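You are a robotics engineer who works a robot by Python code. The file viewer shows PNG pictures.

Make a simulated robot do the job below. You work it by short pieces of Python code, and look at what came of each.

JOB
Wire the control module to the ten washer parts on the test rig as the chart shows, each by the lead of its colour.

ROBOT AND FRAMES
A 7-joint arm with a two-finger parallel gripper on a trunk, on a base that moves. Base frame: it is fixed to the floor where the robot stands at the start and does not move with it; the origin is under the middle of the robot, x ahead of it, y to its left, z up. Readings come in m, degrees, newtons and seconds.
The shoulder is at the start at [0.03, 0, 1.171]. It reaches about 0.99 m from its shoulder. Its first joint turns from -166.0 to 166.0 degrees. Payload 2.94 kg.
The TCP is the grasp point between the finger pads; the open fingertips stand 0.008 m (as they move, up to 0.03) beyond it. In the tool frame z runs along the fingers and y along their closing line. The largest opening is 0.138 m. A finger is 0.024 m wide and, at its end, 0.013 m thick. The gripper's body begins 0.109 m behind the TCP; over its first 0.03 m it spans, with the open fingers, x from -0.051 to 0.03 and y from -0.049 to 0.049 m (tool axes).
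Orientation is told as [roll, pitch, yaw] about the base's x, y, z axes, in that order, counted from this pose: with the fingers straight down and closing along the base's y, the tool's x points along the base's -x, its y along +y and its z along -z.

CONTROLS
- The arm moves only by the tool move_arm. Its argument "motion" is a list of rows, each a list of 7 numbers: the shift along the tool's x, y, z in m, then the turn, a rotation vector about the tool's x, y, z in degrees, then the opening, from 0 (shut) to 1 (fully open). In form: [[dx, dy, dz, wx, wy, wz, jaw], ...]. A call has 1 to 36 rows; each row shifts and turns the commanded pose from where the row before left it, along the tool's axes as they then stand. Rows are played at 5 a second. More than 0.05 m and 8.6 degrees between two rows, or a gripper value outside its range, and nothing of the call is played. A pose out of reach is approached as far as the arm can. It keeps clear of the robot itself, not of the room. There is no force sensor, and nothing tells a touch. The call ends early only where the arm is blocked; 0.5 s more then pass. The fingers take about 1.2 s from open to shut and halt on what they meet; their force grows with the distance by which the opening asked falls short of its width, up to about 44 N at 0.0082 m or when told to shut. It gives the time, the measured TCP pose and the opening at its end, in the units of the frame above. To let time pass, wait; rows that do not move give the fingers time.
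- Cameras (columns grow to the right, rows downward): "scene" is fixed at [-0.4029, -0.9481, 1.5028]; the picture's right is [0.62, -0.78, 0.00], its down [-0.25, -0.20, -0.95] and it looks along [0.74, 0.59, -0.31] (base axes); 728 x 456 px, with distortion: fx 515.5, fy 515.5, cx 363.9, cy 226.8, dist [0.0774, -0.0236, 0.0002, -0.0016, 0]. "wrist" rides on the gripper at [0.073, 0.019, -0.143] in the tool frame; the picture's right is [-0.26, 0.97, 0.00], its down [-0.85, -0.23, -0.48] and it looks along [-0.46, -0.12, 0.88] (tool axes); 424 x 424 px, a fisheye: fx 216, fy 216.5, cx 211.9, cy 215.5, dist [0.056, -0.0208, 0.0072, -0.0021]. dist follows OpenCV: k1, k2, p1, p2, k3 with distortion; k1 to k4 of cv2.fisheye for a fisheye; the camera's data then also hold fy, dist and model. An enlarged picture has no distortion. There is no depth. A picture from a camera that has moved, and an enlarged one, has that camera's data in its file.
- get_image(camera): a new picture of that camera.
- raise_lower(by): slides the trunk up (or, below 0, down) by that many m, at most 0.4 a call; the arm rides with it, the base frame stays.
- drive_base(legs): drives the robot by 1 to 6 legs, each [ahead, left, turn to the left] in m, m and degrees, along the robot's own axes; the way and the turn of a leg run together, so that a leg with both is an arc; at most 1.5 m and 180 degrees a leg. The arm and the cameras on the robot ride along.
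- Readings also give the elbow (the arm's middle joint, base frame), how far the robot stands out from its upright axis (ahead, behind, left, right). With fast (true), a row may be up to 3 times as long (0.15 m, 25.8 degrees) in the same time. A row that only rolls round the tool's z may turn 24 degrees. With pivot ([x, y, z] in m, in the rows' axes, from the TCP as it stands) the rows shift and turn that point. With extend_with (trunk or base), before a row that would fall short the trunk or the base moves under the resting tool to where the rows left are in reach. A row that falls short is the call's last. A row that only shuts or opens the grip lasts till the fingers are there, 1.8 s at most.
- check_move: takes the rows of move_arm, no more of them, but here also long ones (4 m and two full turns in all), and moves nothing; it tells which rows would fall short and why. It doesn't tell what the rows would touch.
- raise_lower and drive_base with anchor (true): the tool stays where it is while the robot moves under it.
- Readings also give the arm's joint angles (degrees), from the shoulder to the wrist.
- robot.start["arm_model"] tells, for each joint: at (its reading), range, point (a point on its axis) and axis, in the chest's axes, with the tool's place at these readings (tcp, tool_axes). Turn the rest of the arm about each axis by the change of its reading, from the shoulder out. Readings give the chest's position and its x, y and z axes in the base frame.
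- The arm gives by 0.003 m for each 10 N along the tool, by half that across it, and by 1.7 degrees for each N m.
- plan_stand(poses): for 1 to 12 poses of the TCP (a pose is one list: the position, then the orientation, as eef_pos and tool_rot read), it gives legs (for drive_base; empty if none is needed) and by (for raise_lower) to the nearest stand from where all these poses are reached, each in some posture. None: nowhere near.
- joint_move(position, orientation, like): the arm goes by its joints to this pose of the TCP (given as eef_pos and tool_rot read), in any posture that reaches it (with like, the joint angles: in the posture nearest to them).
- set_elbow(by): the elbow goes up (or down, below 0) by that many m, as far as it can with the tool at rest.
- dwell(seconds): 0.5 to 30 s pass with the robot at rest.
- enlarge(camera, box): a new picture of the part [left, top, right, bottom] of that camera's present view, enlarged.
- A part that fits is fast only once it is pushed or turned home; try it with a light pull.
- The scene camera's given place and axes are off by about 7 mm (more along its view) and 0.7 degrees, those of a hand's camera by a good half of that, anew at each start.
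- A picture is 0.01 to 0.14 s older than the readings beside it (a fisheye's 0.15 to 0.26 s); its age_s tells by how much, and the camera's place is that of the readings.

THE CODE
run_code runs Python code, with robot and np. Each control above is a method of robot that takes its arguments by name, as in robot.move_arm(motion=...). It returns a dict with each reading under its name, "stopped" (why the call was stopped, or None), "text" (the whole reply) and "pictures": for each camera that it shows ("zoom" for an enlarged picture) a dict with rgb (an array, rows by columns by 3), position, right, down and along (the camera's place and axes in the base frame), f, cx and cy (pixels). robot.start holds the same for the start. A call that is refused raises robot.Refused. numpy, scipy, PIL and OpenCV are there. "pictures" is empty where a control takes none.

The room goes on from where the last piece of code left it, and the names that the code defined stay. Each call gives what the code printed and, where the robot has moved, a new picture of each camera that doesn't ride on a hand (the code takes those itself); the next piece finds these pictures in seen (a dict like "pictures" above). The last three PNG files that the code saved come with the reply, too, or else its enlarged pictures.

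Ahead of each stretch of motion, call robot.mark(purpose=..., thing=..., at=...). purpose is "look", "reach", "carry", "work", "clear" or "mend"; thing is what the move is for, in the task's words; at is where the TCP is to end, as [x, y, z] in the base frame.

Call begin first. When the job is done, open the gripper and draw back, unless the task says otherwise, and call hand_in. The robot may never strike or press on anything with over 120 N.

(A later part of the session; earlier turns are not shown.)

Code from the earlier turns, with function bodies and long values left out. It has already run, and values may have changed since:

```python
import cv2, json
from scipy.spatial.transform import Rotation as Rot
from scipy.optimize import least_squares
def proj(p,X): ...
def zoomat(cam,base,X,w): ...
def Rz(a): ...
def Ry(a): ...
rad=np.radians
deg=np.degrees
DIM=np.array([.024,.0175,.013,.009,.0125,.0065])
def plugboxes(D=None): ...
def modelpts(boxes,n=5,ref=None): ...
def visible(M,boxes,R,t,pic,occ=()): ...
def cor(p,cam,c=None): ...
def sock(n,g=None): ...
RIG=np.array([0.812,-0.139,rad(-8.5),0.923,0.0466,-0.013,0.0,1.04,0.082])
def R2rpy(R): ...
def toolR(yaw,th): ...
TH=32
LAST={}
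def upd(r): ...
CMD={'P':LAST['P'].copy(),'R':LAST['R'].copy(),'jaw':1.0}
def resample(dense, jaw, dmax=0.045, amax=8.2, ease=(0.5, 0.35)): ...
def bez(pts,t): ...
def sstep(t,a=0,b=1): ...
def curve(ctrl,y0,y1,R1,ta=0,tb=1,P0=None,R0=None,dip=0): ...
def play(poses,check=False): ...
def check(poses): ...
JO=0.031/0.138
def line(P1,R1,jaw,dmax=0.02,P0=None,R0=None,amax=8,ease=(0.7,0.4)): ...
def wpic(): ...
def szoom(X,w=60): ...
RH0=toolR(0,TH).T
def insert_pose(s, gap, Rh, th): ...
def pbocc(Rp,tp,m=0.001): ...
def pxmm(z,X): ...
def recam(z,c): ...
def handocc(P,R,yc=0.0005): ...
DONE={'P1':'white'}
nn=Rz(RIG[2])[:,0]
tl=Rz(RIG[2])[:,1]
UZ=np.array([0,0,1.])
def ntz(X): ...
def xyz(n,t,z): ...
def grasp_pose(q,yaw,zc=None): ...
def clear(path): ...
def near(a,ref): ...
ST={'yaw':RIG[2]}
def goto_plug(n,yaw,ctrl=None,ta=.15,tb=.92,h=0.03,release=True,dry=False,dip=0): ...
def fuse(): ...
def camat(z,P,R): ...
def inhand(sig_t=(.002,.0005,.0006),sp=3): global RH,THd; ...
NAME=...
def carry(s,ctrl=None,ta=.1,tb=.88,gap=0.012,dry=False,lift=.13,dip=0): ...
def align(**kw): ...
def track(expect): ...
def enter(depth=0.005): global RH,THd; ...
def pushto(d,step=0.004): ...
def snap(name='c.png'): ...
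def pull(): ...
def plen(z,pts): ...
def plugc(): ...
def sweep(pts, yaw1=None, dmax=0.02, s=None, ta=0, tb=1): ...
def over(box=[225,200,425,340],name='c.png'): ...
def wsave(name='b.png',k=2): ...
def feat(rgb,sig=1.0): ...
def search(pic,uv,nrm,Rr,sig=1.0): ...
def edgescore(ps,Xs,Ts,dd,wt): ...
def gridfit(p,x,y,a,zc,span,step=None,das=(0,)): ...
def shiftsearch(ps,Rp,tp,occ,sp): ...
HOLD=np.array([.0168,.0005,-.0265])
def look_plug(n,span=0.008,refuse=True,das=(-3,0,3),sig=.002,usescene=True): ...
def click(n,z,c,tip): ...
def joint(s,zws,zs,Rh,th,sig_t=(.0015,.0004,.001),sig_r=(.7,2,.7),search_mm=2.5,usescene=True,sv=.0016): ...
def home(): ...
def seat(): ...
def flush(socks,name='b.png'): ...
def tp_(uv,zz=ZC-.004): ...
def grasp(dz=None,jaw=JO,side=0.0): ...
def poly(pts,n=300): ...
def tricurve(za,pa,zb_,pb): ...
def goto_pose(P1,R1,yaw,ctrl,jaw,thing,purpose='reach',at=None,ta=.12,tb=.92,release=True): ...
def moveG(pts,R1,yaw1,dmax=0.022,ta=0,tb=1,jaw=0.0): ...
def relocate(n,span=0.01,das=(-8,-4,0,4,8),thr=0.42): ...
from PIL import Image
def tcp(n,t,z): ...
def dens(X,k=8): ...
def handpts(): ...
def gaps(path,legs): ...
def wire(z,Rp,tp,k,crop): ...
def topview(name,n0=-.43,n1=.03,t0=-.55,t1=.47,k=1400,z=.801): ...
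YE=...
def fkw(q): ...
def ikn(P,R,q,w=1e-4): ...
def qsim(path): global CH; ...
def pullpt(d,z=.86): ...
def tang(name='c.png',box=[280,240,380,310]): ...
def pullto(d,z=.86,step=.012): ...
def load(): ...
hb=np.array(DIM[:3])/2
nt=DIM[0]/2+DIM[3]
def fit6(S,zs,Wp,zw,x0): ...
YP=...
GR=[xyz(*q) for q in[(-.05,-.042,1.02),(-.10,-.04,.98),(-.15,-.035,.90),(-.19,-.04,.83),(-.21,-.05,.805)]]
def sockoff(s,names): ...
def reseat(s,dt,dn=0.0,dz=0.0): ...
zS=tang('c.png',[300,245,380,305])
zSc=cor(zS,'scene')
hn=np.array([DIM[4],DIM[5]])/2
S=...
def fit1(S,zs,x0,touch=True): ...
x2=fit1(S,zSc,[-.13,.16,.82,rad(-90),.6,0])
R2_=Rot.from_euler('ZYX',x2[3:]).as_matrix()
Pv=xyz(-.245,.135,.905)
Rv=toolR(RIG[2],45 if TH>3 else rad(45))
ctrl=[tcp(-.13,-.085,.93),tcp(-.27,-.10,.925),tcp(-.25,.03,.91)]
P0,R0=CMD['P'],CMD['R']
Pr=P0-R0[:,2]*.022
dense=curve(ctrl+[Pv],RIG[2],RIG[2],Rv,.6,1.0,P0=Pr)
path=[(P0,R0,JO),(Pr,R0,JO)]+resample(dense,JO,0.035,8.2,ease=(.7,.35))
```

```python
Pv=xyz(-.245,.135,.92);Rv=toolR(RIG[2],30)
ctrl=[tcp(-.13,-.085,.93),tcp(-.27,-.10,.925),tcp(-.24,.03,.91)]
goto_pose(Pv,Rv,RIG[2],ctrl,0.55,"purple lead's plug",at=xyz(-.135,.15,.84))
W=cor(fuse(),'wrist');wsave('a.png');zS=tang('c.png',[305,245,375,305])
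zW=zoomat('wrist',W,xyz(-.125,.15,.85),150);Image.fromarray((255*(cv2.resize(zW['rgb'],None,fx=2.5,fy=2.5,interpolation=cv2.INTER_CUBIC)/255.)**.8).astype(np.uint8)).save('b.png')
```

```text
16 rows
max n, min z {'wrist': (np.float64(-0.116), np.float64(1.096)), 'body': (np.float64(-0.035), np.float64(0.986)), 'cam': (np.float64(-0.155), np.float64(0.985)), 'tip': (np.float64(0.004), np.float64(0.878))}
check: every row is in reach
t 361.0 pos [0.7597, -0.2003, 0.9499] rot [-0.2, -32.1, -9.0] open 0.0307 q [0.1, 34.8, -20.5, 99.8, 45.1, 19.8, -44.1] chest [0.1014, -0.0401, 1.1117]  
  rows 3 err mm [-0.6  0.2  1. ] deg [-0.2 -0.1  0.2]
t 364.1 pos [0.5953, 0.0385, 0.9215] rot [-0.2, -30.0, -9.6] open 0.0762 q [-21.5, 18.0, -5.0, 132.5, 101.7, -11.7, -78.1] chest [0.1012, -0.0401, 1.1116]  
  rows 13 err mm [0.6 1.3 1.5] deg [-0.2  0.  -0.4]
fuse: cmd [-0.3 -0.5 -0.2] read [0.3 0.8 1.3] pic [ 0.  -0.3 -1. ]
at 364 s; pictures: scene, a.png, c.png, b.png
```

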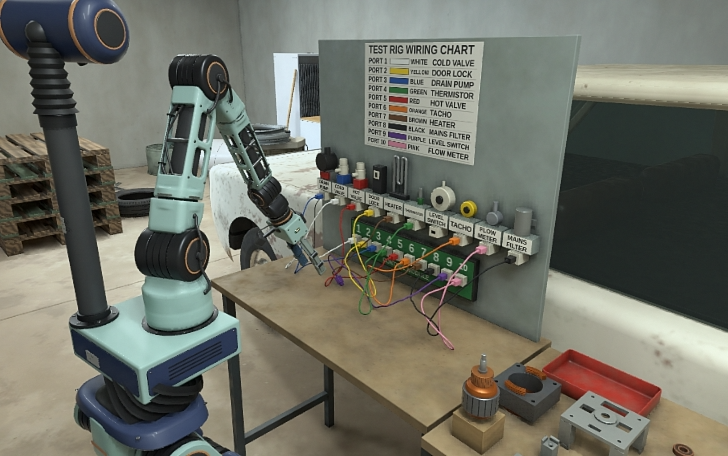

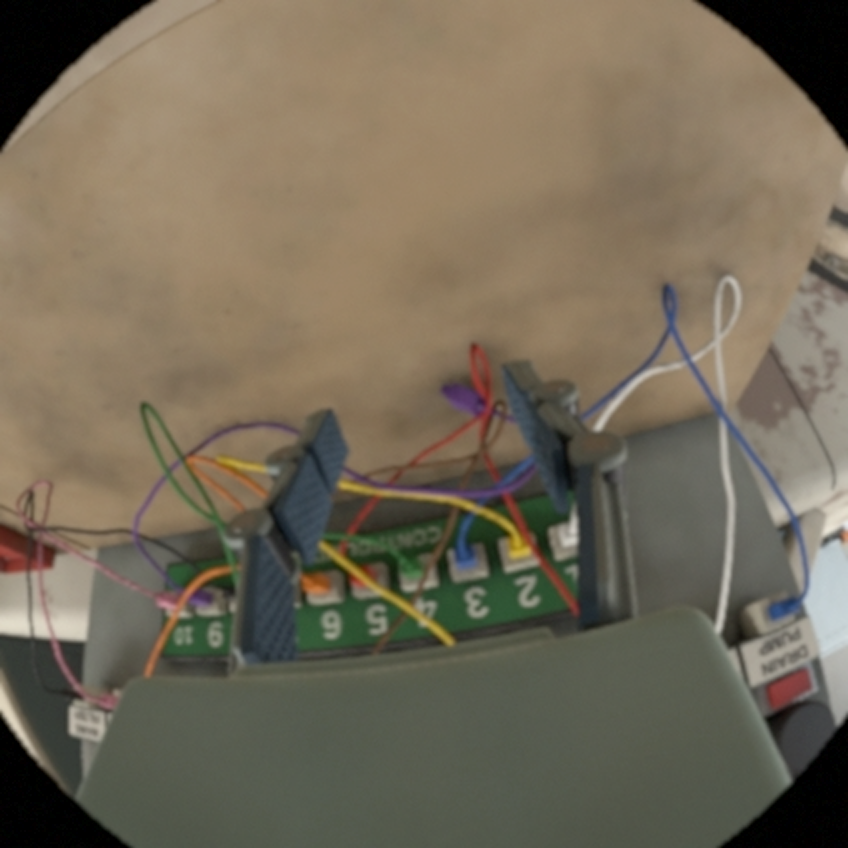

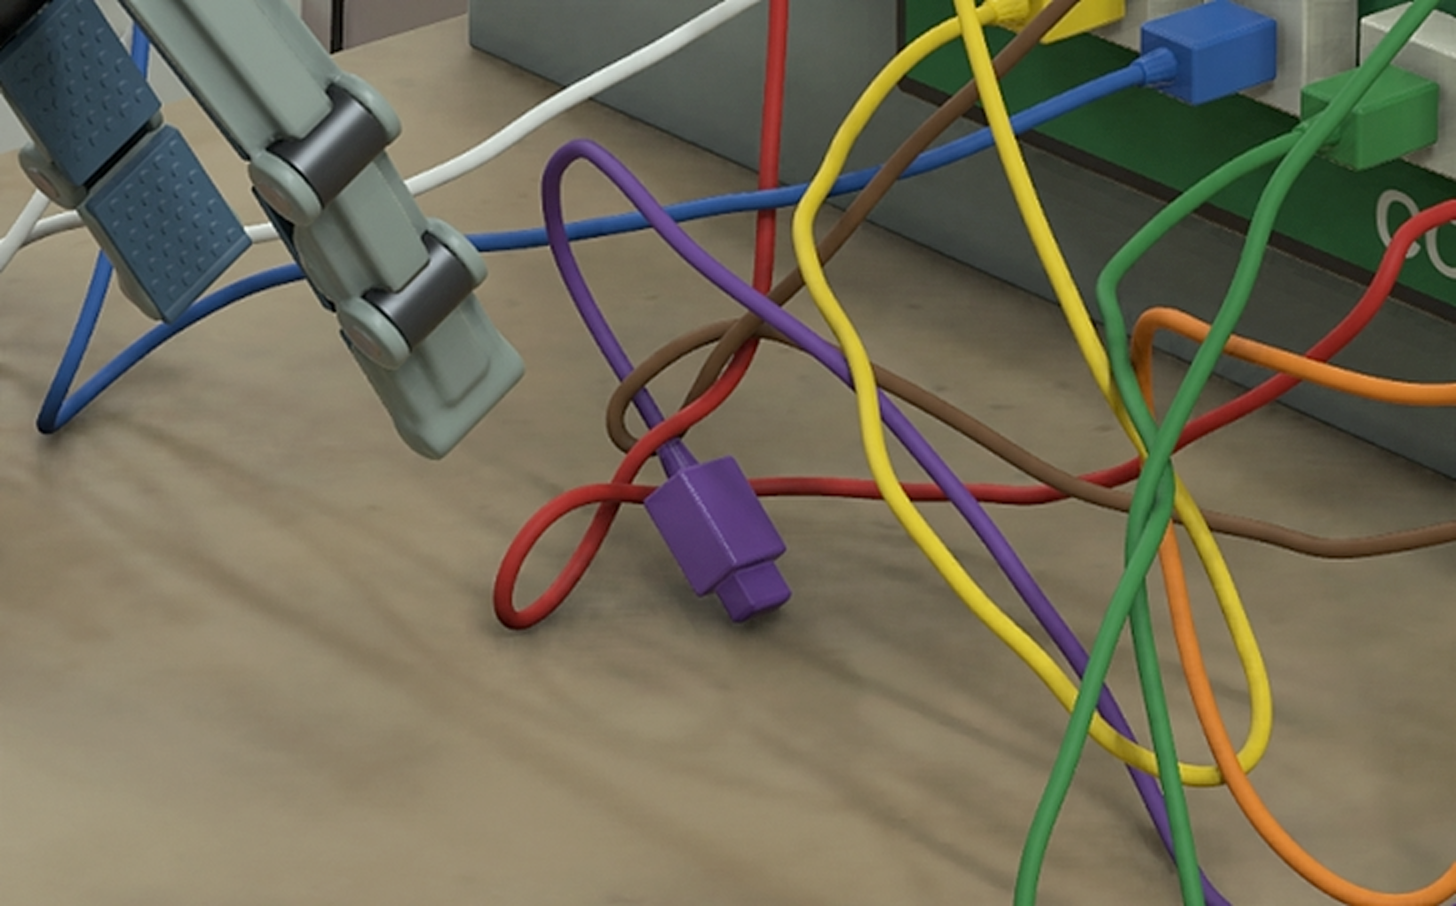

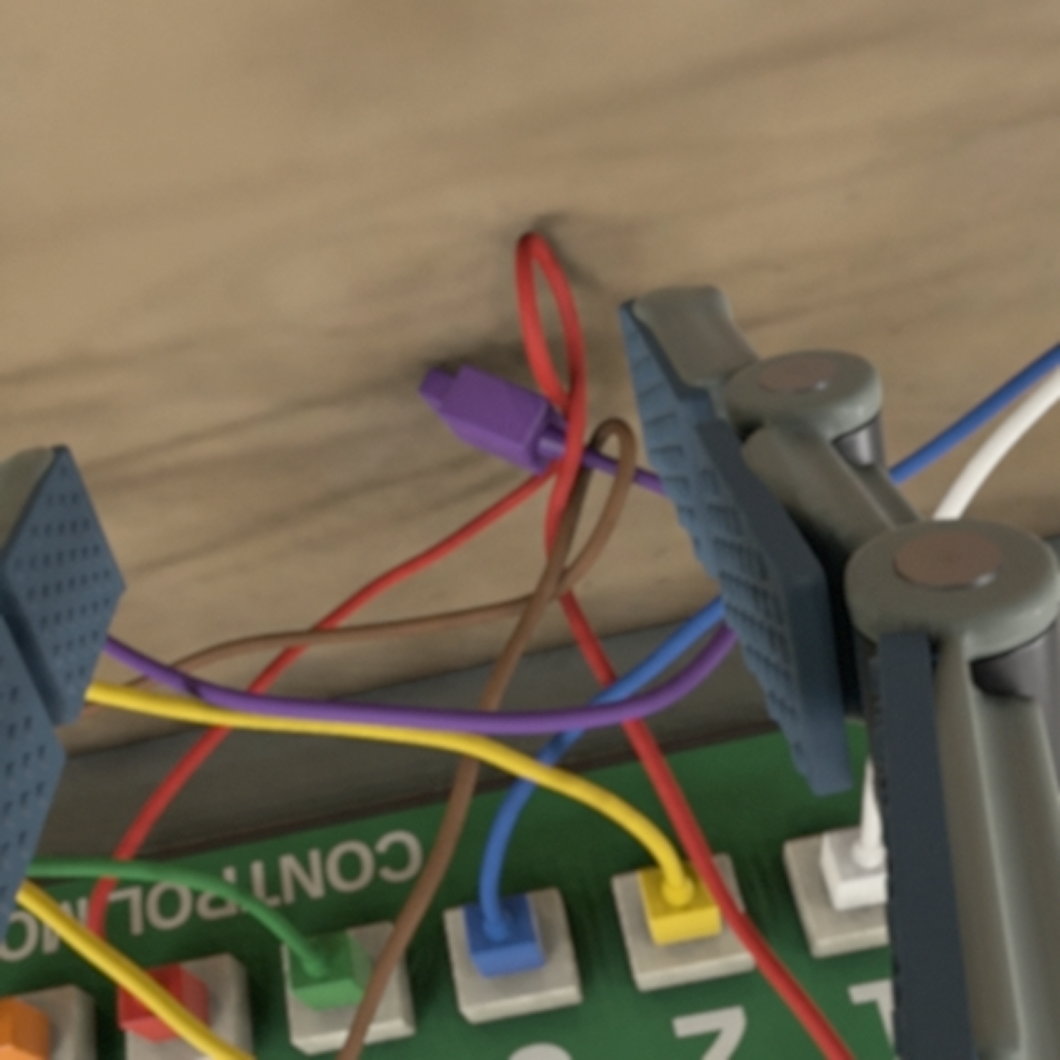

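```python
zSc=cor(zS,'scene');A=lambda p:np.array(p)/2;Bw=lambda p:np.array(p)/2.5
S=[((-hb[0],hb[1],hb[2]),(736,456)),((-hb[0],-hb[1],hb[2]),(676,478)),((-hb[0],-hb[1],-hb[2]),(645,503)),((hb[0],hb[1],hb[2]),(788,541)),((hb[0],-hb[1],hb[2]),(731,568)),((hb[0],-hb[1],-hb[2]),(698,596)),((nt,hn[0],hn[1]),(792,592)),((nt,-hn[0],hn[1]),(752,612)),((nt,-hn[0],-hn[1]),(736,624))]
Wp=[((nt,0,0),np.array((430,383))*.8),((0,0,0),np.array((497,418))*.8),((-hb[0],-hb[1],-hb[2]),np.array((548,400))*.8),((hb[0],-hb[1],-hb[2]),np.array((462,365))*.8),((-hb[0],hb[1],hb[2]),np.array((537,474))*.8)]
x2=fit6(S,zSc,Wp,zW,x2)
print('purple return');PR=tricurve(zW,Bw([(730,635),(670,697),(590,718),(480,722),(360,714),(250,702),(170,675),(110,645)]),zSc,A([(548,190),(575,148),(610,165),(670,235),(740,290),(830,355),(900,430),(980,520),(1050,620),(1110,710)]))
print('yellow');YP=tricurve(zW,Bw([(675,870),(640,825),(570,785),(480,748),(380,728),(260,720),(170,708),(95,690)]),zSc,A([(990,12),(920,42),(850,120),(805,215),(812,280),(855,355),(880,470),(930,555),(1010,635),(1090,715)]))
print('red loop');RLp=tricurve(zSc,A([(765,250),(752,340),(715,400),(660,435),(620,480),(590,545),(545,610),(515,625)]),zW,Bw([(660,780),(600,670),(555,560),(558,510),(575,460),(575,420),(548,380),(528,320),(525,260),(532,240)]))
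print('red loop2');RLq=tricurve(zSc,A([(503,590),(525,535),(570,497),(620,492),(770,486),(870,488),(1000,497)]),zW,Bw([(540,240),(568,300),(578,360),(572,420),(550,475),(480,525),(380,585),(300,645)]))
print('brown');BU=tricurve(zSc,A([(1060,10),(970,90),(880,185),(800,280),(740,330),(690,400)]),zW,Bw([(350,1050),(430,880),(470,770),(500,680),(550,575),(575,500),(590,450)]))
```

```text
[-0.122   0.1492  0.8204] yaw,pitch,roll [-84.1  48.9   4.4] res [  2.4  -7.9   0.9  -4.9   1.5  -5.8   3.5  -0.8   0.6   0.2   2.   -2.6   3.4  -3.1   0.4  -2.4   1.1  -3.   -1.5  -8.3  -1.8  -8.5  -1.7 -10.8
   0.3 -12.8  -5.7  -5.3]
purple return
[292. 254.] [0.7135 0.0664 0.8952] [-0.132  0.183  0.895] 0.2
[268. 279.] [0.7001 0.0534 0.9061] [-0.144  0.168  0.906] 3.4
[236. 287.] [0.6863 0.041  0.9126] [-0.155  0.154  0.913] 2.4
[192. 289.] [0.6744 0.0254 0.9156] [-0.164  0.136  0.916] 0.0
[144. 286.] [0.6482 0.0139 0.9204] [-0.188  0.121  0.92 ] 0.0
[100. 281.] [ 0.668  -0.013   0.9027] [-0.164  0.097  0.903] 0.0
[ 68. 270.] [ 0.6781 -0.0337  0.8869] [-0.151  0.079  0.887] 0.0
[ 44. 258.] [ 0.6814 -0.0484  0.8742] [-0.146  0.064  0.874] 0.0
yellow
[270. 348.] [0.8075 0.0323 0.9072] [-0.034  0.165  0.907] 1.4
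[256. 330.] [0.7794 0.0312 0.9049] [-0.062  0.159  0.905] 0.1
[228. 314.] [0.7509 0.0229 0.9016] [-0.088  0.146  0.902] 0.1
[192. 299.] [0.7268 0.0109 0.898 ] [-0.11   0.13   0.898] 0.1
[152. 291.] [ 0.706  -0.0029  0.8969] [-0.129  0.113  0.897] 0.0
[104. 288.] [ 0.6875 -0.0202  0.8968] [-0.144  0.093  0.897] 0.0
[ 68. 283.] [ 0.679  -0.0346  0.8932] [-0.15   0.078  0.893] 0.0
[ 38. 276.] [ 0.6711 -0.0459  0.8891] [-0.156  0.065  0.889] 0.1
red loop
[382. 125.] [0.7377 0.0357 0.8726] [-0.104  0.157  0.873] 0.0
[376. 170.] [0.7328 0.0351 0.854 ] [-0.108  0.155  0.854] 0.1
[358. 200.] [0.7295 0.0427 0.8394] [-0.113  0.162  0.839] 0.0
[330. 218.] [0.7181 0.048  0.8339] [-0.125  0.166  0.834] 0.1
[310. 240.] [0.7036 0.0463 0.8292] [-0.139  0.162  0.829] 0.0
[295. 272.] [0.6953 0.0474 0.8171] [-0.147  0.161  0.817] 0.0
[272. 305.] [0.6886 0.0527 0.8048] [-0.155  0.166  0.805] 1.7
[258. 312.] [0.683  0.0537 0.8059] [-0.161  0.166  0.806] 4.7
red loop2
[252. 295.] [0.6796 0.0554 0.8126] [-0.164  0.167  0.813] 2.6
[262. 268.] [0.6848 0.0558 0.8207] [-0.159  0.168  0.821] 0.0
[285. 248.] [0.6978 0.055  0.825 ] [-0.146  0.169  0.825] 0.0
[310. 246.] [0.7111 0.053  0.822 ] [-0.133  0.169  0.822] 0.1
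[385. 243.] [0.7481 0.0436 0.8131] [-0.095  0.166  0.813] 0.0
[435. 244.] [0.7703 0.0346 0.8075] [-0.071  0.161  0.807] 0.1
[500. 248.] [0.7911 0.0158 0.8034] [-0.048  0.146  0.803] 0.0
brown
[530.   5.] [ 0.7523 -0.0306  0.9379] [-0.079  0.094  0.938] 0.1
[485.  45.] [ 0.7466 -0.0119  0.9174] [-0.087  0.111  0.917] 0.1
[440.  92.] [0.7395 0.006  0.8943] [-0.097  0.128  0.894] 0.0
[400. 140.] [0.7354 0.0242 0.8696] [-0.104  0.145  0.87 ] 0.1
[370. 165.] [0.7299 0.0359 0.857 ] [-0.111  0.156  0.857] 0.1
[345. 200.] [0.7269 0.0472 0.8392] [-0.116  0.166  0.839] 0.1
at 364 s; pictures: none, as the robot has not moved
```

```python
def ov(z,items,k=2.5):
    im=(255*(cv2.resize(z['rgb'],None,fx=k,fy=k,interpolation=cv2.INTER_CUBIC)/255.)**.8).astype(np.uint8);M=modelpts(plugboxes(),8)
    for Rp,tp in items:
        v,_=visible(M,plugboxes(),Rp,tp,z,[])
        for u in proj(z,M[0][v]@Rp.T+tp): cv2.circle(im,tuple(np.round((u+.5)*k-.5).astype(int)),1,(0,255,255),-1)
    return im
def pose6(x): return Rz(RIG[2])@Rot.from_euler('ZYX',x[3:]).as_matrix(),xyz(*x[:3])
x2s=fit1(S,zSc,x2)
W=camat(robot.get_image(camera='wrist')['pictures']['wrist'],CMD['P'],CMD['R']);zW2=camat(zoomat('wrist',W,xyz(-.125,.15,.85),150),CMD['P'],CMD['R'])
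Image.fromarray(ov(zW2,[(Rz(RIG[2]),sock(s)-nn*.012) for s in('P1','P2','P3','P4')]+[pose6(x2s)],3)).save('b.png')
```

```text
[-0.1198  0.1535  0.8161] yaw,pitch,roll [-86.9  43.7  -3.4] res [-0.9 -2.5 -0.9 -2.4 -1.1 -0.1  1.3  2.9 -0.1  0.9  0.5  1.5  1.6  0.4 -0.3 -1.  -0.1  0.  -0.3]
at 364 s; pictures: b.png
```

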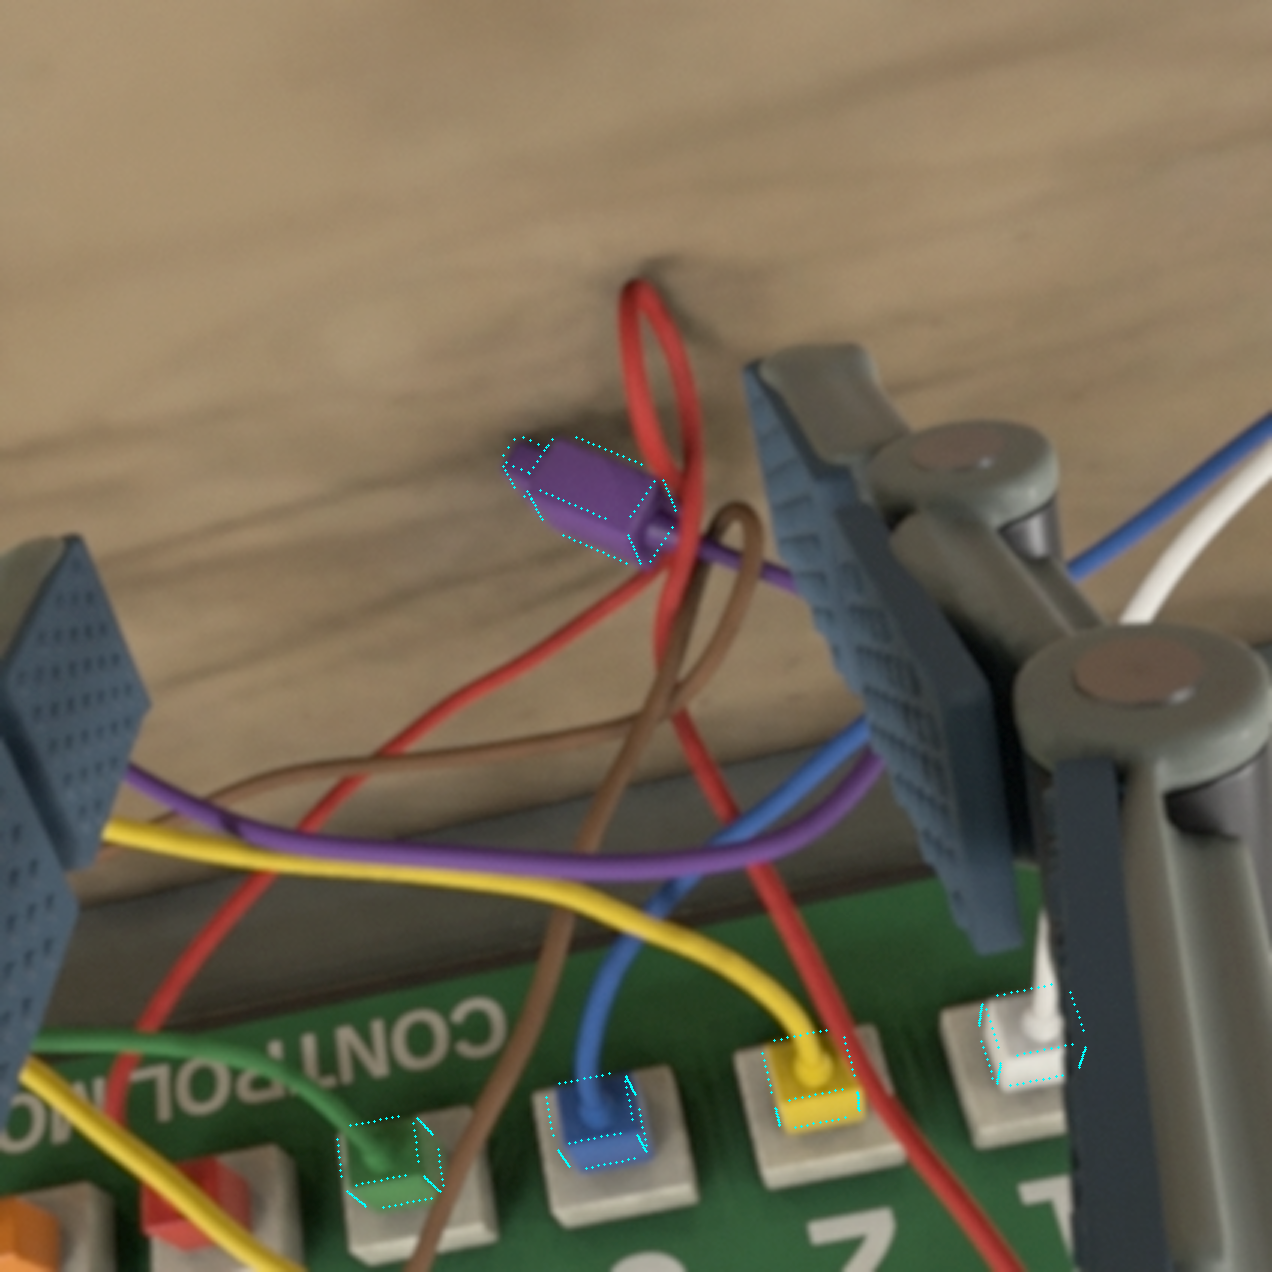

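```python
import inspect
Rp,tp=pose6(x2s)
im=robot.get_image(camera='scene')['pictures']['scene']['rgb']
a=szoom(xyz(-.1,0.0,.92),330)['rgb'];Image.fromarray(a).save('a.png')
b=szoom(tp+UZ*.04,90)['rgb'];Image.fromarray(b).save('b.png')
W=wpic();Image.fromarray(cv2.resize(W['rgb'],None,fx=2,fy=2,interpolation=cv2.INTER_CUBIC)).save('c.png')
print(ntz(CMD['P']),CMD['jaw'],LAST['opening'])
```

```text
[-0.2448  0.1355  0.9202] 0.55 0.0762
at 364 s; pictures: a.png, b.png, c.png
```

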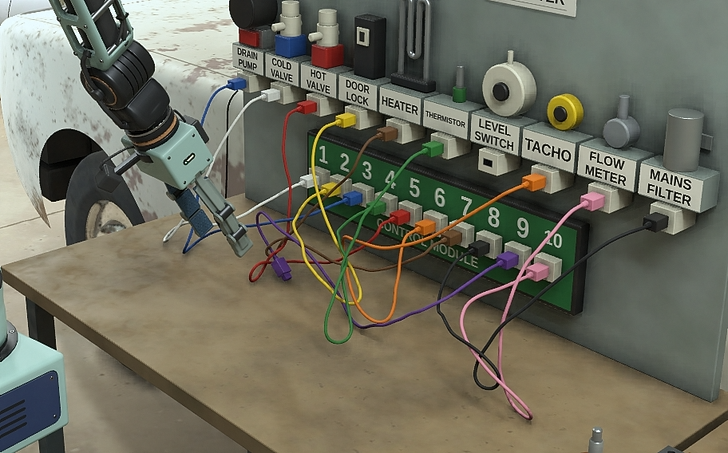

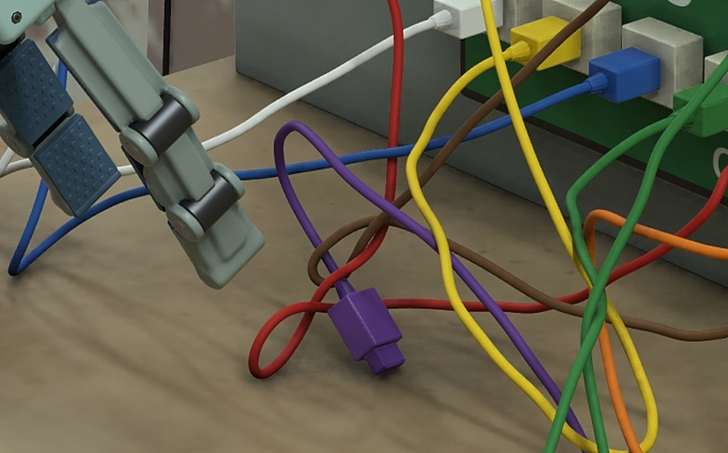

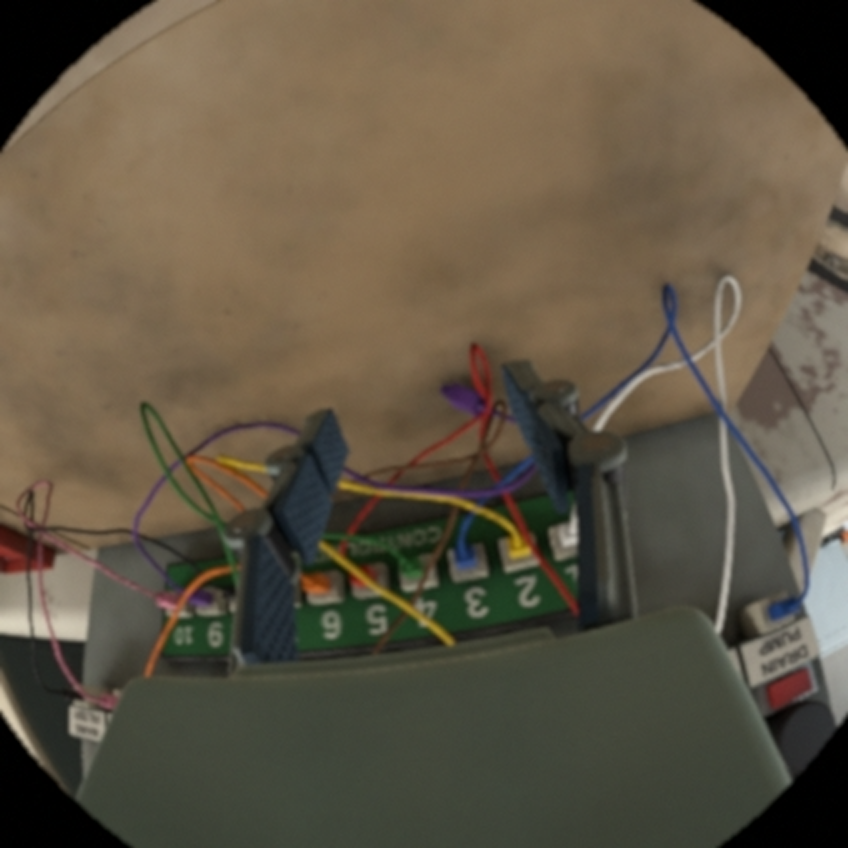

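```python
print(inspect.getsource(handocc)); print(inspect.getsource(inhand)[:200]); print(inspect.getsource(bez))
TH0=RH0@HOLD
Rp,tp=pose6(x2s);Rr_=Rz(RIG[2])
print('ideal tool axes in rig (cols x,y,z)\n',np.round(Rr_.T@Rp@RH0.T,3))
def Rg2(beta,yaw=-90,pitch=44): return Rr_@Ry(-rad(beta))@Rz(rad(yaw))@Ry(rad(pitch))@RH0.T
for b,y in[(0,-90),(8,-90),(10,-90),(20,-90),(10,-85),(10,-80),(10,-95),(10,-100)]:
    print(b,y,'misalign plug frame deg',np.round(deg(Rot.from_matrix(Rp.T@Rg2(b,y)@RH0).as_rotvec()),1),'z',np.round(Rr_.T@Rg2(b,y)[:,2],2))
for k in['PR','YP','RLp','RLq','BU','YE','OR2','GR']: print(k,np.round(np.array(globals()[k]),3).tolist())
print([np.round(ntz(sock(s)),3).tolist() for s in['U3','U4','U5','U6','U7','U8','P2','P5','P7','P9']])
```

```text
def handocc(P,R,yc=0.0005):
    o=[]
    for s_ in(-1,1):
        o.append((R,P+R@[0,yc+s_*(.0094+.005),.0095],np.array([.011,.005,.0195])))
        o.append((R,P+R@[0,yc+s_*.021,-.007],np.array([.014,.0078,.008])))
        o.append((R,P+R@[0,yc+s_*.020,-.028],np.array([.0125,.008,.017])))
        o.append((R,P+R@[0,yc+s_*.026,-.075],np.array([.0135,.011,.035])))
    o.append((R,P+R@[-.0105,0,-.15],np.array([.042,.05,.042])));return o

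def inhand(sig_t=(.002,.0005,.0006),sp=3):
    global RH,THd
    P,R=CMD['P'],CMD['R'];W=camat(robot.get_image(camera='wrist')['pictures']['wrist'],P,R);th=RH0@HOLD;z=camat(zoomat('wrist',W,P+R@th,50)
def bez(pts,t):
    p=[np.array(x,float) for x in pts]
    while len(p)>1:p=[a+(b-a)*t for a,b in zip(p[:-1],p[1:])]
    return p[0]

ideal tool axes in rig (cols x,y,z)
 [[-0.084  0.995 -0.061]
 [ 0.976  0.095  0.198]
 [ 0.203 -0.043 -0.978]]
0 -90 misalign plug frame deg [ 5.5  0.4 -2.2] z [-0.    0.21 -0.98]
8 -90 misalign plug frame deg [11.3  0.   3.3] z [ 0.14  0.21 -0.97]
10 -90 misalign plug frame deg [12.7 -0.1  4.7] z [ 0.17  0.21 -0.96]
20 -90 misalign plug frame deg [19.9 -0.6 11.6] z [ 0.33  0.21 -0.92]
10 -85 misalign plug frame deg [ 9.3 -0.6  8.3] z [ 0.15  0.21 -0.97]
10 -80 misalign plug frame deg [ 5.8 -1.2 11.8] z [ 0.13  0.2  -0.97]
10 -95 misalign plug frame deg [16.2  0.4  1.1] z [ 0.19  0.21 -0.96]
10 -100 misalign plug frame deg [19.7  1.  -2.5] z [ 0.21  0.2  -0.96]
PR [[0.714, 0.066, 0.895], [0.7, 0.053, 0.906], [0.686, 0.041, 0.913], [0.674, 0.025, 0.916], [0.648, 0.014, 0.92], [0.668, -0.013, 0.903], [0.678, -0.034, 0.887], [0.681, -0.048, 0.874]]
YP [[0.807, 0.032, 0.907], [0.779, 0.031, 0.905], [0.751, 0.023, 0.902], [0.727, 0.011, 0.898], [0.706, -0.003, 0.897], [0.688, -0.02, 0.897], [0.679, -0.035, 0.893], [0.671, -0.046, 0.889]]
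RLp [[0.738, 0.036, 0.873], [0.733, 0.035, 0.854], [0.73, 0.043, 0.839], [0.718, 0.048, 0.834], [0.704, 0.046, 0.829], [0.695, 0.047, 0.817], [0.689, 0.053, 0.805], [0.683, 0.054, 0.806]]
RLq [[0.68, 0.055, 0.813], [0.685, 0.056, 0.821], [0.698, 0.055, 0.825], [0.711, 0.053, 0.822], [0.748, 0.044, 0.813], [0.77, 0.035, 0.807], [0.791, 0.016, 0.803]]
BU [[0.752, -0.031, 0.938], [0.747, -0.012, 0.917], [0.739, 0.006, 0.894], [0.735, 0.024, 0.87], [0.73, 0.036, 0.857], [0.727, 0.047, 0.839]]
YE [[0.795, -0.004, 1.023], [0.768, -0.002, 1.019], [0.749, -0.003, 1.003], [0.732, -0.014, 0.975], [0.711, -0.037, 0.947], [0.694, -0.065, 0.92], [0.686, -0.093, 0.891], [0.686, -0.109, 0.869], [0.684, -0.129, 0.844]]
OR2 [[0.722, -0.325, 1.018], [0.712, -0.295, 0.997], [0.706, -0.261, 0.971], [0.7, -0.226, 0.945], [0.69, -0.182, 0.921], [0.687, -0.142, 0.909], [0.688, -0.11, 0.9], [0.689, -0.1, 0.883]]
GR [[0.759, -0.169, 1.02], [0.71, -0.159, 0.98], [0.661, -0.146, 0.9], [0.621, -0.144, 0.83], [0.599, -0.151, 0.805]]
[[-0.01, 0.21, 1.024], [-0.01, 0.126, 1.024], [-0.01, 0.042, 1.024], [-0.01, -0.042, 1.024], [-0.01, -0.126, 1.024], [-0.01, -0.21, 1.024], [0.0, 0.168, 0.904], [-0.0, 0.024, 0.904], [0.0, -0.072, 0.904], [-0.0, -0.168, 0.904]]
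at 364 s; pictures: none, as the robot has not moved
```

```python
THd=TH0.copy();RH=RH0.copy()
yw=RIG[2]+rad(-84)
R1=Rg2(9,-84,43)
pts=[xyz(-.228,.135,.975),xyz(-.135,.128,1.01),xyz(-.137,.136,.95),xyz(-.131,.146,.885)]
dense=[(c-R@THd,R) for c,R in curve(pts,ST['yaw'],yw,R1,0.02,.72,P0=plugc())]
pathA=resample(dense,lambda t:0.55+(0.03-0.55)*sstep(t,.0,.55),0.025,8.2,ease=(.6,.35));print(len(pathA));clear(pathA);r=check(pathA);print(r['text'][:300])
qsim(pathA)
def fgaps(path,legs):
    for P,R,j in path:
        w=j*.138/2;pp=[]
        for s_ in(-1,1):
            for zz,yo,th in[(.027,0,.010),(.012,0,.011),(-.007,.003,.016),(-.028,.003,.016),(-.055,max(.006,.012-w*.3),.02),(-.09,max(.006,.02-w*.6),.022)]:
                for xx in(-.012,0,.012):
                    for yy in(w+yo,w+yo+th): pp.append([xx,s_*yy,zz])
        H=np.array(pp)@R.T+P
        print(np.round(ntz(P+R@THd),3),round(j*138),{k:int(1e3*np.linalg.norm(H[:,None]-dens(v)[None],axis=2).min()) for k,v in legs.items()})
LEG={'pur':PR,'yP':YP,'red':RLp,'brn':BU,'yU':YE}
fgaps(pathA,LEG)
```

```text
16
max n, min z {'wrist': (np.float64(-0.112), np.float64(1.111)), 'body': (np.float64(-0.089), np.float64(0.99)), 'cam': (np.float64(-0.12), np.float64(1.001)), 'tip': (np.float64(-0.108), np.float64(0.871))}
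check: every row is in reach
every row is in reach
[-16.  16.   2. 131. 116. -15. -91.]
[  -3.   18.   14.  114.  152.  -37. -110.]
[   3.   24.   17.   99.  164.  -51. -104.]
[ 18.  31.  31.  92. 164. -54. -87.]
[ 25.  36.  36.  94. 164. -46. -73.]
[ 22.  41.  34.  94. 161. -41. -71.]
[ 22.  41.  34.  94. 161. -41. -71.]
[-0.228  0.136  0.906] 68 {'pur': 38, 'yP': 75, 'red': 117, 'brn': 122, 'yU': 100}
[-0.224  0.135  0.923] 60 {'pur': 37, 'yP': 82, 'red': 121, 'brn': 123, 'yU': 101}
[-0.217  0.135  0.938] 51 {'pur': 39, 'yP': 87, 'red': 120, 'brn': 119, 'yU': 100}
[-0.209  0.134  0.95 ] 43 {'pur': 43, 'yP': 89, 'red': 120, 'brn': 115, 'yU': 95}
[-0.199  0.134  0.96 ] 35 {'pur': 47, 'yP': 90, 'red': 120, 'brn': 109, 'yU': 86}
[-0.189  0.133  0.966] 27 {'pur': 50, 'yP': 90, 'red': 120, 'brn': 103, 'yU': 75}
[-0.179  0.133  0.97 ] 19 {'pur': 52, 'yP': 89, 'red': 120, 'brn': 97, 'yU': 65}
[-0.17   0.133  0.972] 11 {'pur': 54, 'yP': 86, 'red': 118, 'brn': 90, 'yU': 56}
[-0.161  0.134  0.97 ] 4 {'pur': 54, 'yP': 82, 'red': 115, 'brn': 84, 'yU': 49}
[-0.154  0.134  0.966] 4 {'pur': 52, 'yP': 76, 'red': 108, 'brn': 75, 'yU': 42}
[-0.148  0.135  0.96 ] 4 {'pur': 46, 'yP': 68, 'red': 100, 'brn': 67, 'yU': 37}
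[-0.142  0.136  0.951] 4 {'pur': 39, 'yP': 58, 'red': 91, 'brn': 58, 'yU': 30}
[-0.137  0.139  0.932] 4 {'pur': 23, 'yP': 39, 'red': 71, 'brn': 44, 'yU': 24}
[-0.133  0.142  0.909] 4 {'pur': 7, 'yP': 17, 'red': 48, 'brn': 30, 'yU': 18}
[-0.132  0.145  0.893] 4 {'pur': 5, 'yP': 8, 'red': 33, 'brn': 22, 'yU': 15}
[-0.131  0.146  0.885] 4 {'pur': 7, 'yP': 9, 'red': 26, 'brn': 19, 'yU': 16}
at 364 s; pictures: scene
```

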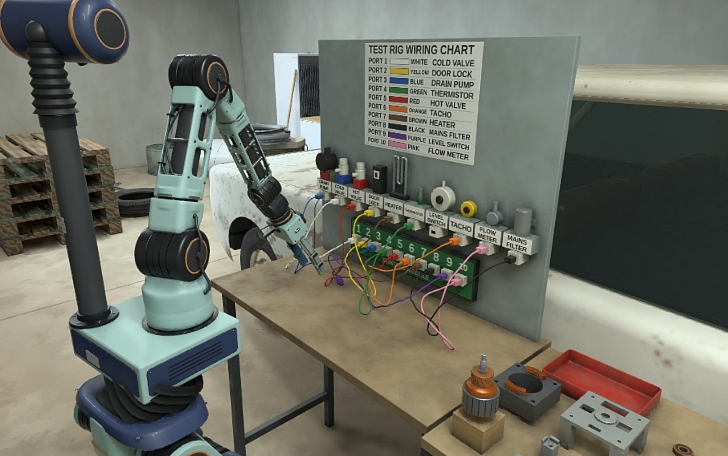

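```python
def gpose(c,R): return (c-R@THd,R)
Rb=Rg2(19,-84,43);Rc=Rg2(8,-84,43)
seq=[gpose(xyz(-.131,.146,.885),R1),gpose(xyz(-.129,.148,.845),Rb),gpose(xyz(-.120,.152,.816),Rb),gpose(xyz(-.120,.152,.816),Rc),gpose(xyz(-.14,.13,.90),Rg2(12,-84,35)),gpose(xyz(-.19,.08,.95),Rg2(8,-60,15)),gpose(xyz(-.2,.0,.97),Rg2(0,-20,0))]
rest=resample(seq,0.2,0.04,8.2)
full=pathA+rest;print(len(full));r=check(full[:36]);print(r['text'][:400]);qsim(full)
print([ (j['range']) for j in robot.start['arm_model']['joints']] if isinstance(robot.start['arm_model'],dict) and 'joints' in robot.start['arm_model'] else robot.start['arm_model'])
```

```text
32
check: every row is in reach
every row is in reach
[-16.  16.   2. 131. 116. -15. -91.]
[  -3.   18.   14.  114.  152.  -37. -110.]
[   3.   24.   17.   99.  164.  -51. -104.]
[ 18.  31.  31.  92. 164. -54. -87.]
[ 25.  36.  36.  94. 164. -46. -73.]
[ 22.  41.  34.  94. 161. -41. -71.]
[ 16.  45.  26. 100. 156. -24. -67.]
[ 14.  35.  27.  99. 156. -39. -64.]
[  8.  26.  24. 107. 143. -46. -66.]
[ 10.  17.  24. 118. 133. -39. -79.]
[ 17.  10.  22. 128. 125. -26. -97.]
[  18.    9.   22.  130.  124.  -24. -100.]
{'at': [-9.82, -5.15, -23.18, 83.18, -2.08, 103.51, -13.6], 'range': [[-164.0, 164.0], [-84.0, 118.0], [-147.0, 147.0], [2.0, 147.0], [-164.0, 164.0], [-115.0, 115.0], [-172.0, 172.0]], 'point': [[0.03, 0.0, -0.14], [0.03, 0.0, 0.0], [0.0205, -0.0017, 0.1076], [0.0313, -0.0134, 0.3614], [0.131, -0.039, 0.4173], [0.3576, -0.0942, 0.4649], [0.3552, -0.0936, 0.3949]], 'axis': [[0.0, 0.0, -1.0], [-0.1706, 0.9853, 0.0], [-0.0885, -0.0153, 0.996], [0.2295, 0.9727, 0.0353], [0.9519, -0.2318, 0.2001], [0.2367, 0.9716, -0.0002], [-0.0333, 0.0079, -0.9994]], 'slides': [False, False, False, False, False, False, False], 'tcp': [0.3485, -0.092, 0.1931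], 'tool_axes': [[-0.9994, 0.0014, 0.0333], [0.0017, 1.0, 0.0078], [-0.0333, 0.0079, -0.9994]]}
at 364 s; pictures: scene
```

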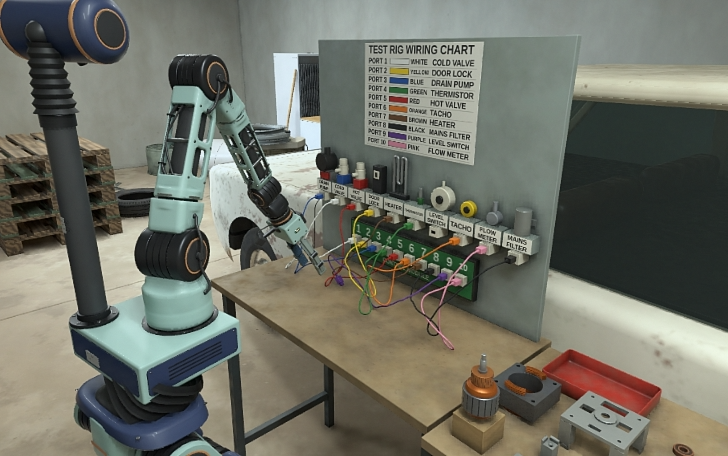

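```python
CH=np.array(LAST['chest position']);q0=np.array(LAST['joint angles'],float);print(q0,CH)
Ph,Rh_=gpose(xyz(-.165,.134,.975),R1)
for like in([-15,22,-5,105,-20,50,80],[-10,22,0,105,-10,50,90],[-20,22,5,105,-20,50,80]):
    q1,e=ikn(Ph,Rh_,like);print(np.round(q1),round(e,3))
q1,e=ikn(Ph,Rh_,[-15,22,-5,105,-20,50,80])
pth=[]
for s in np.linspace(0,1,15):
    p,r,_=fkw(q0+(q1-q0)*s);pth.append((p,r,.55))
clear(pth);fgaps(pth,LEG)
for p,r,_ in pth[::2]: print(np.round(Rr_.T@r[:,2],2),np.round(Rr_.T@r[:,0],2))
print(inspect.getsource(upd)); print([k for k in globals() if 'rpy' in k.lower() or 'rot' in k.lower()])
```

```text
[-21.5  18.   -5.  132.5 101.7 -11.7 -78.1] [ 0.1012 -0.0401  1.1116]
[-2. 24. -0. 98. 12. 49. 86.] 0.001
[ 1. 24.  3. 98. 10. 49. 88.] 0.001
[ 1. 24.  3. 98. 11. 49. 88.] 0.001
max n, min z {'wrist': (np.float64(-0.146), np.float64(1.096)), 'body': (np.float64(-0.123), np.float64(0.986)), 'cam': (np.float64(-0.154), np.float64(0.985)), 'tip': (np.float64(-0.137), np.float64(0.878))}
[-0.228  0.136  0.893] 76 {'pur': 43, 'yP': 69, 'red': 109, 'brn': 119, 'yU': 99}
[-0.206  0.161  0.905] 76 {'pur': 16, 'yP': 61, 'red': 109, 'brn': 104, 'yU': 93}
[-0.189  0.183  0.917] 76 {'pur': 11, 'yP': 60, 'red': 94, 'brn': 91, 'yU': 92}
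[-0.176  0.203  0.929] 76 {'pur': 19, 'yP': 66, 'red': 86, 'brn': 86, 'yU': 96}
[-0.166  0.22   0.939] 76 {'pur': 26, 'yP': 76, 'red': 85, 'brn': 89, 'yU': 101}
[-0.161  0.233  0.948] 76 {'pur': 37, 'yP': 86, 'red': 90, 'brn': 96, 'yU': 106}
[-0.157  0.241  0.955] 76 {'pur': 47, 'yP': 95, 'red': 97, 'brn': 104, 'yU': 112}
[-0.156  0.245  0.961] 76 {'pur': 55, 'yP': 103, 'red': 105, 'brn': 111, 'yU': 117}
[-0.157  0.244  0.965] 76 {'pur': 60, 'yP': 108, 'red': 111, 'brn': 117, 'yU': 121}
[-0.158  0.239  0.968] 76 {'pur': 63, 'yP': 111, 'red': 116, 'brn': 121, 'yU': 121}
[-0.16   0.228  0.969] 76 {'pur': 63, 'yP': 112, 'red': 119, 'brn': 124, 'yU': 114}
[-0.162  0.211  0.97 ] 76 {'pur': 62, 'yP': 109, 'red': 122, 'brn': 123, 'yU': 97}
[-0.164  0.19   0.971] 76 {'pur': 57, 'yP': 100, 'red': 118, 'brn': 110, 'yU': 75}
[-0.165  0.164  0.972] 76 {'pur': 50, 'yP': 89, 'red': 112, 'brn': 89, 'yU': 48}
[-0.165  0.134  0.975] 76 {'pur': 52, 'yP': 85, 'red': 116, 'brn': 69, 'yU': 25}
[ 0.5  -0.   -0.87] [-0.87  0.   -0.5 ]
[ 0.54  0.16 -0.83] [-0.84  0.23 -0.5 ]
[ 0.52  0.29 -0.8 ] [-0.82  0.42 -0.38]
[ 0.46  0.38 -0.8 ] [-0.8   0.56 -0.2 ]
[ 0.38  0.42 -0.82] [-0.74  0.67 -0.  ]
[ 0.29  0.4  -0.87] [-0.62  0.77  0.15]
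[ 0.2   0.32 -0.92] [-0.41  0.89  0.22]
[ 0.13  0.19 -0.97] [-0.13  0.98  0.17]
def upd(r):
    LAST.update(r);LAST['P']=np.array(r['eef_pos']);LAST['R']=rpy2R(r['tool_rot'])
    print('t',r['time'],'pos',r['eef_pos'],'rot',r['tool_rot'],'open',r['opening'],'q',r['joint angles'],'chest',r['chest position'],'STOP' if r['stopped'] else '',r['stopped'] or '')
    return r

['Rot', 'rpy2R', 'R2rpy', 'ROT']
at 364 s; pictures: none, as the robot has not moved
```

```python
Pi,Ri=insert_pose('U7',0.012,RH0,TH0);Pi5,_=insert_pose('U5',-0.008,RH0,TH0)
tail=[(Pi-nn*.13-UZ*.02,Ri),(Pi,Ri),(Pi+nn*.025,Ri),(Pi-nn*.06+UZ*.02,Ri),(Pi5-nn*.06+UZ*.02,Ri),(Pi5,Ri)]
big=pathA[1::2]+[(p,r,.2) for p,r in seq[1:]+tail]
r=check(big);print(r['text'][:500])
qsim(pathA+resample(seq+tail,.2,.04,8.2))
```

```text
check: every row is in reach
every row is in reach
[-16.  16.   2. 131. 116. -15. -91.]
[  -3.   18.   14.  114.  152.  -37. -110.]
[   3.   24.   17.   99.  164.  -51. -104.]
[ 18.  31.  31.  92. 164. -54. -87.]
[ 25.  36.  36.  94. 164. -46. -73.]
[ 22.  41.  34.  94. 161. -41. -71.]
[ 16.  45.  26. 100. 156. -24. -67.]
[ 14.  35.  27.  99. 157. -39. -64.]
[  8.  26.  24. 106. 144. -46. -66.]
[ 10.  17.  24. 118. 133. -40. -78.]
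[ 18.   9.  22. 129. 125. -25. -98.]
[  67.   10.   50.  126.  164.  -16. -172.]
[  66.   28.   55.  106.  146.  -29. -166.]
[  63.   30.   54.   99.  145.  -33. -166.]
[  60.   22.   56.  107.  146.  -31. -157.]
[  40.   26.   48.  101.  136.  -35. -140.]
[  35.   32.   45.   93.  133.  -37. -140.]
at 364 s; pictures: scene
```

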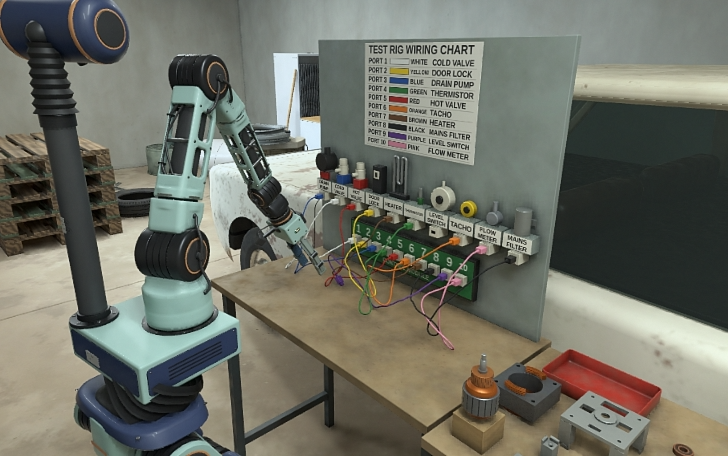

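```python
for G,b in[((-.215,.135,.945),24),((-.20,.135,.95),30),((-.19,.135,.955),35),((-.21,.135,.94),30),((-.2,.135,.96),26)]:
    Ph,Rh_=gpose(xyz(*G),Rg2(b,-84,43))
    q1,e=ikn(Ph,Rh_,[-12,18,0,115,30,15,70])
    X=np.array([ntz((lambda p,r,_:p+r@THd)(*fkw(q0+(q1-q0)*s))) for s in np.linspace(0,1,15)])
    print(G,b,np.round(q1),round(e,3),'t range',np.round([X[:,1].min(),X[:,1].max()],3),'n max',round(X[:,0].max(),3))
for G,b,pit in[((-.20,.135,.95),28,34),((-.20,.135,.95),28,28),((-.19,.135,.955),24,32)]:
    Ph,Rh_=gpose(xyz(*G),Rg2(b,-84,pit))
    q1,e=ikn(Ph,Rh_,[-12,18,0,115,30,15,70])
    X=np.array([ntz((lambda p,r,_:p+r@THd)(*fkw(q0+(q1-q0)*s))) for s in np.linspace(0,1,15)])
    print(G,b,pit,np.round(q1),round(e,3),'t range',np.round([X[:,1].min(),X[:,1].max()],3),'n max',round(X[:,0].max(),3))
```

```text
(-0.215, 0.135, 0.945) 24 [-13.  12.  -8. 125.  22.  19.  77.] 0.001 t range [0.135 0.177] n max -0.195
(-0.2, 0.135, 0.95) 30 [-12.  12.  -6. 128.  26.  11.  72.] 0.001 t range [0.135 0.162] n max -0.192
(-0.19, 0.135, 0.955) 35 [ -4.  11.   3. 131.  30.   3.  67.] 0.002 t range [0.135 0.15 ] n max -0.189
(-0.21, 0.135, 0.94) 30 [-10.  12.  -4. 130.  29.   8.  69.] 0.001 t range [0.135 0.157] n max -0.2
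(-0.2, 0.135, 0.96) 26 [-13.  12.  -9. 124.  21.  19.  78.] 0.001 t range [0.135 0.178] n max -0.188
(-0.2, 0.135, 0.95) 28 34 [-45.  16. -36. 125.   5.  16. 101.] 0.006 t range [0.135 0.183] n max -0.194
(-0.2, 0.135, 0.95) 28 28 [-63.  22. -53. 123.   6.  19. 105.] 0.006 t range [0.135 0.186] n max -0.197
(-0.19, 0.135, 0.955) 24 32 [-38.  17. -29. 118.  -0.  24. 105.] 0.004 t range [0.135 0.205] n max -0.189
at 364 s; pictures: none, as the robot has not moved
```

```python
Ph,Rh_=gpose(xyz(-.205,.135,.95),Rg2(28,-84,43))
q1,e=ikn(Ph,Rh_,[-12,18,0,115,30,15,70]);print(np.round(q1),e)
pth=[(*fkw(q0+(q1-q0)*s)[:2],.55) for s in np.linspace(0,1,9)];fgaps(pth,{'pur':PR})
robot.mark(purpose="reach",thing="purple lead's plug",at=gpose(xyz(-.120,.152,.816),Rc)[0].tolist())
r=upd(robot.joint_move(position=Ph.tolist(),orientation=list(map(float,R2rpy(Rh_))),like=q1.tolist()))
print(np.round((LAST['P']-Ph)*1e3,1),np.round(deg(Rot.from_matrix(LAST['R']@Rh_.T).as_rotvec()),2))
CMD['P'],CMD['R']=Ph.copy(),Rh_.copy();ST['yaw']=yw;ST['plug']='purple2'
pts=[xyz(-.165,.135,.968),xyz(-.137,.136,.955),xyz(-.131,.146,.885)]
dense=[(c-R@THd,R) for c,R in curve(pts,yw,yw,R1,0.0,.7,P0=plugc())]
pathA=resample(dense,lambda t:0.55+(0.03-0.55)*sstep(t,-.1,.4),0.016,8.2,ease=(.6,.35));print(len(pathA));clear(pathA);fgaps(pathA,LEG);qsim(pathA)
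b=szoom(xyz(-.14,.14,.9),130)['rgb'];Image.fromarray(b).save('b.png')
```

```text
[-13.  12.  -8. 127.  24.  14.  74.] 0.0011301934496834028
[-0.228  0.136  0.893] 76 {'pur': 43}
[-0.213  0.147  0.906] 76 {'pur': 27}
[-0.202  0.157  0.918] 76 {'pur': 17}
[-0.196  0.164  0.928] 76 {'pur': 16}
[-0.193  0.167  0.936] 76 {'pur': 21}
[-0.194  0.167  0.942] 76 {'pur': 28}
[-0.197  0.161  0.946] 76 {'pur': 35}
[-0.201  0.151  0.948] 76 {'pur': 43}
[-0.205  0.135  0.95 ] 76 {'pur': 51}
t 367.7 pos [0.6187, 0.0275, 0.9783] rot [28.1, 6.8, -88.8] open 0.0762 q [-15.5, 11.8, -10.7, 127.1, 26.0, 13.9, 72.4] chest [0.1012, -0.04, 1.1112]  
[-0.3  0.2  1. ] [-0.11 -0.05  0.03]
10
max n, min z {'wrist': (np.float64(-0.112), np.float64(1.12)), 'body': (np.float64(-0.089), np.float64(0.99)), 'cam': (np.float64(-0.12), np.float64(1.055)), 'tip': (np.float64(-0.108), np.float64(0.871))}
[-0.197  0.135  0.953] 47 {'pur': 38, 'yP': 82, 'red': 120, 'brn': 97, 'yU': 66}
[-0.184  0.135  0.957] 33 {'pur': 33, 'yP': 78, 'red': 115, 'brn': 90, 'yU': 59}
[-0.171  0.136  0.957] 18 {'pur': 32, 'yP': 73, 'red': 109, 'brn': 82, 'yU': 52}
[-0.158  0.136  0.952] 4 {'pur': 34, 'yP': 64, 'red': 99, 'brn': 72, 'yU': 48}
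[-0.148  0.138  0.943] 4 {'pur': 29, 'yP': 52, 'red': 85, 'brn': 59, 'yU': 35}
[-0.141  0.14   0.93 ] 4 {'pur': 19, 'yP': 38, 'red': 70, 'brn': 46, 'yU': 28}
[-0.136  0.142  0.915] 4 {'pur': 9, 'yP': 23, 'red': 55, 'brn': 35, 'yU': 23}
[-0.133  0.144  0.901] 4 {'pur': 8, 'yP': 10, 'red': 40, 'brn': 26, 'yU': 16}
[-0.132  0.145  0.89 ] 4 {'pur': 6, 'yP': 9, 'red': 31, 'brn': 21, 'yU': 15}
[-0.131  0.146  0.885] 4 {'pur': 7, 'yP': 9, 'red': 26, 'brn': 19, 'yU': 16}
[-16.  13. -12. 124.  25.  18.  74.]
[-14.  23. -14. 105.  22.  38.  77.]
[-11.  33. -13.  95.  24.  45.  78.]
[-11.  37. -12.  94.  25.  42.  77.]
[-11.  37. -12.  94.  25.  42.  77.]
at 368 s; pictures: scene, b.png
```

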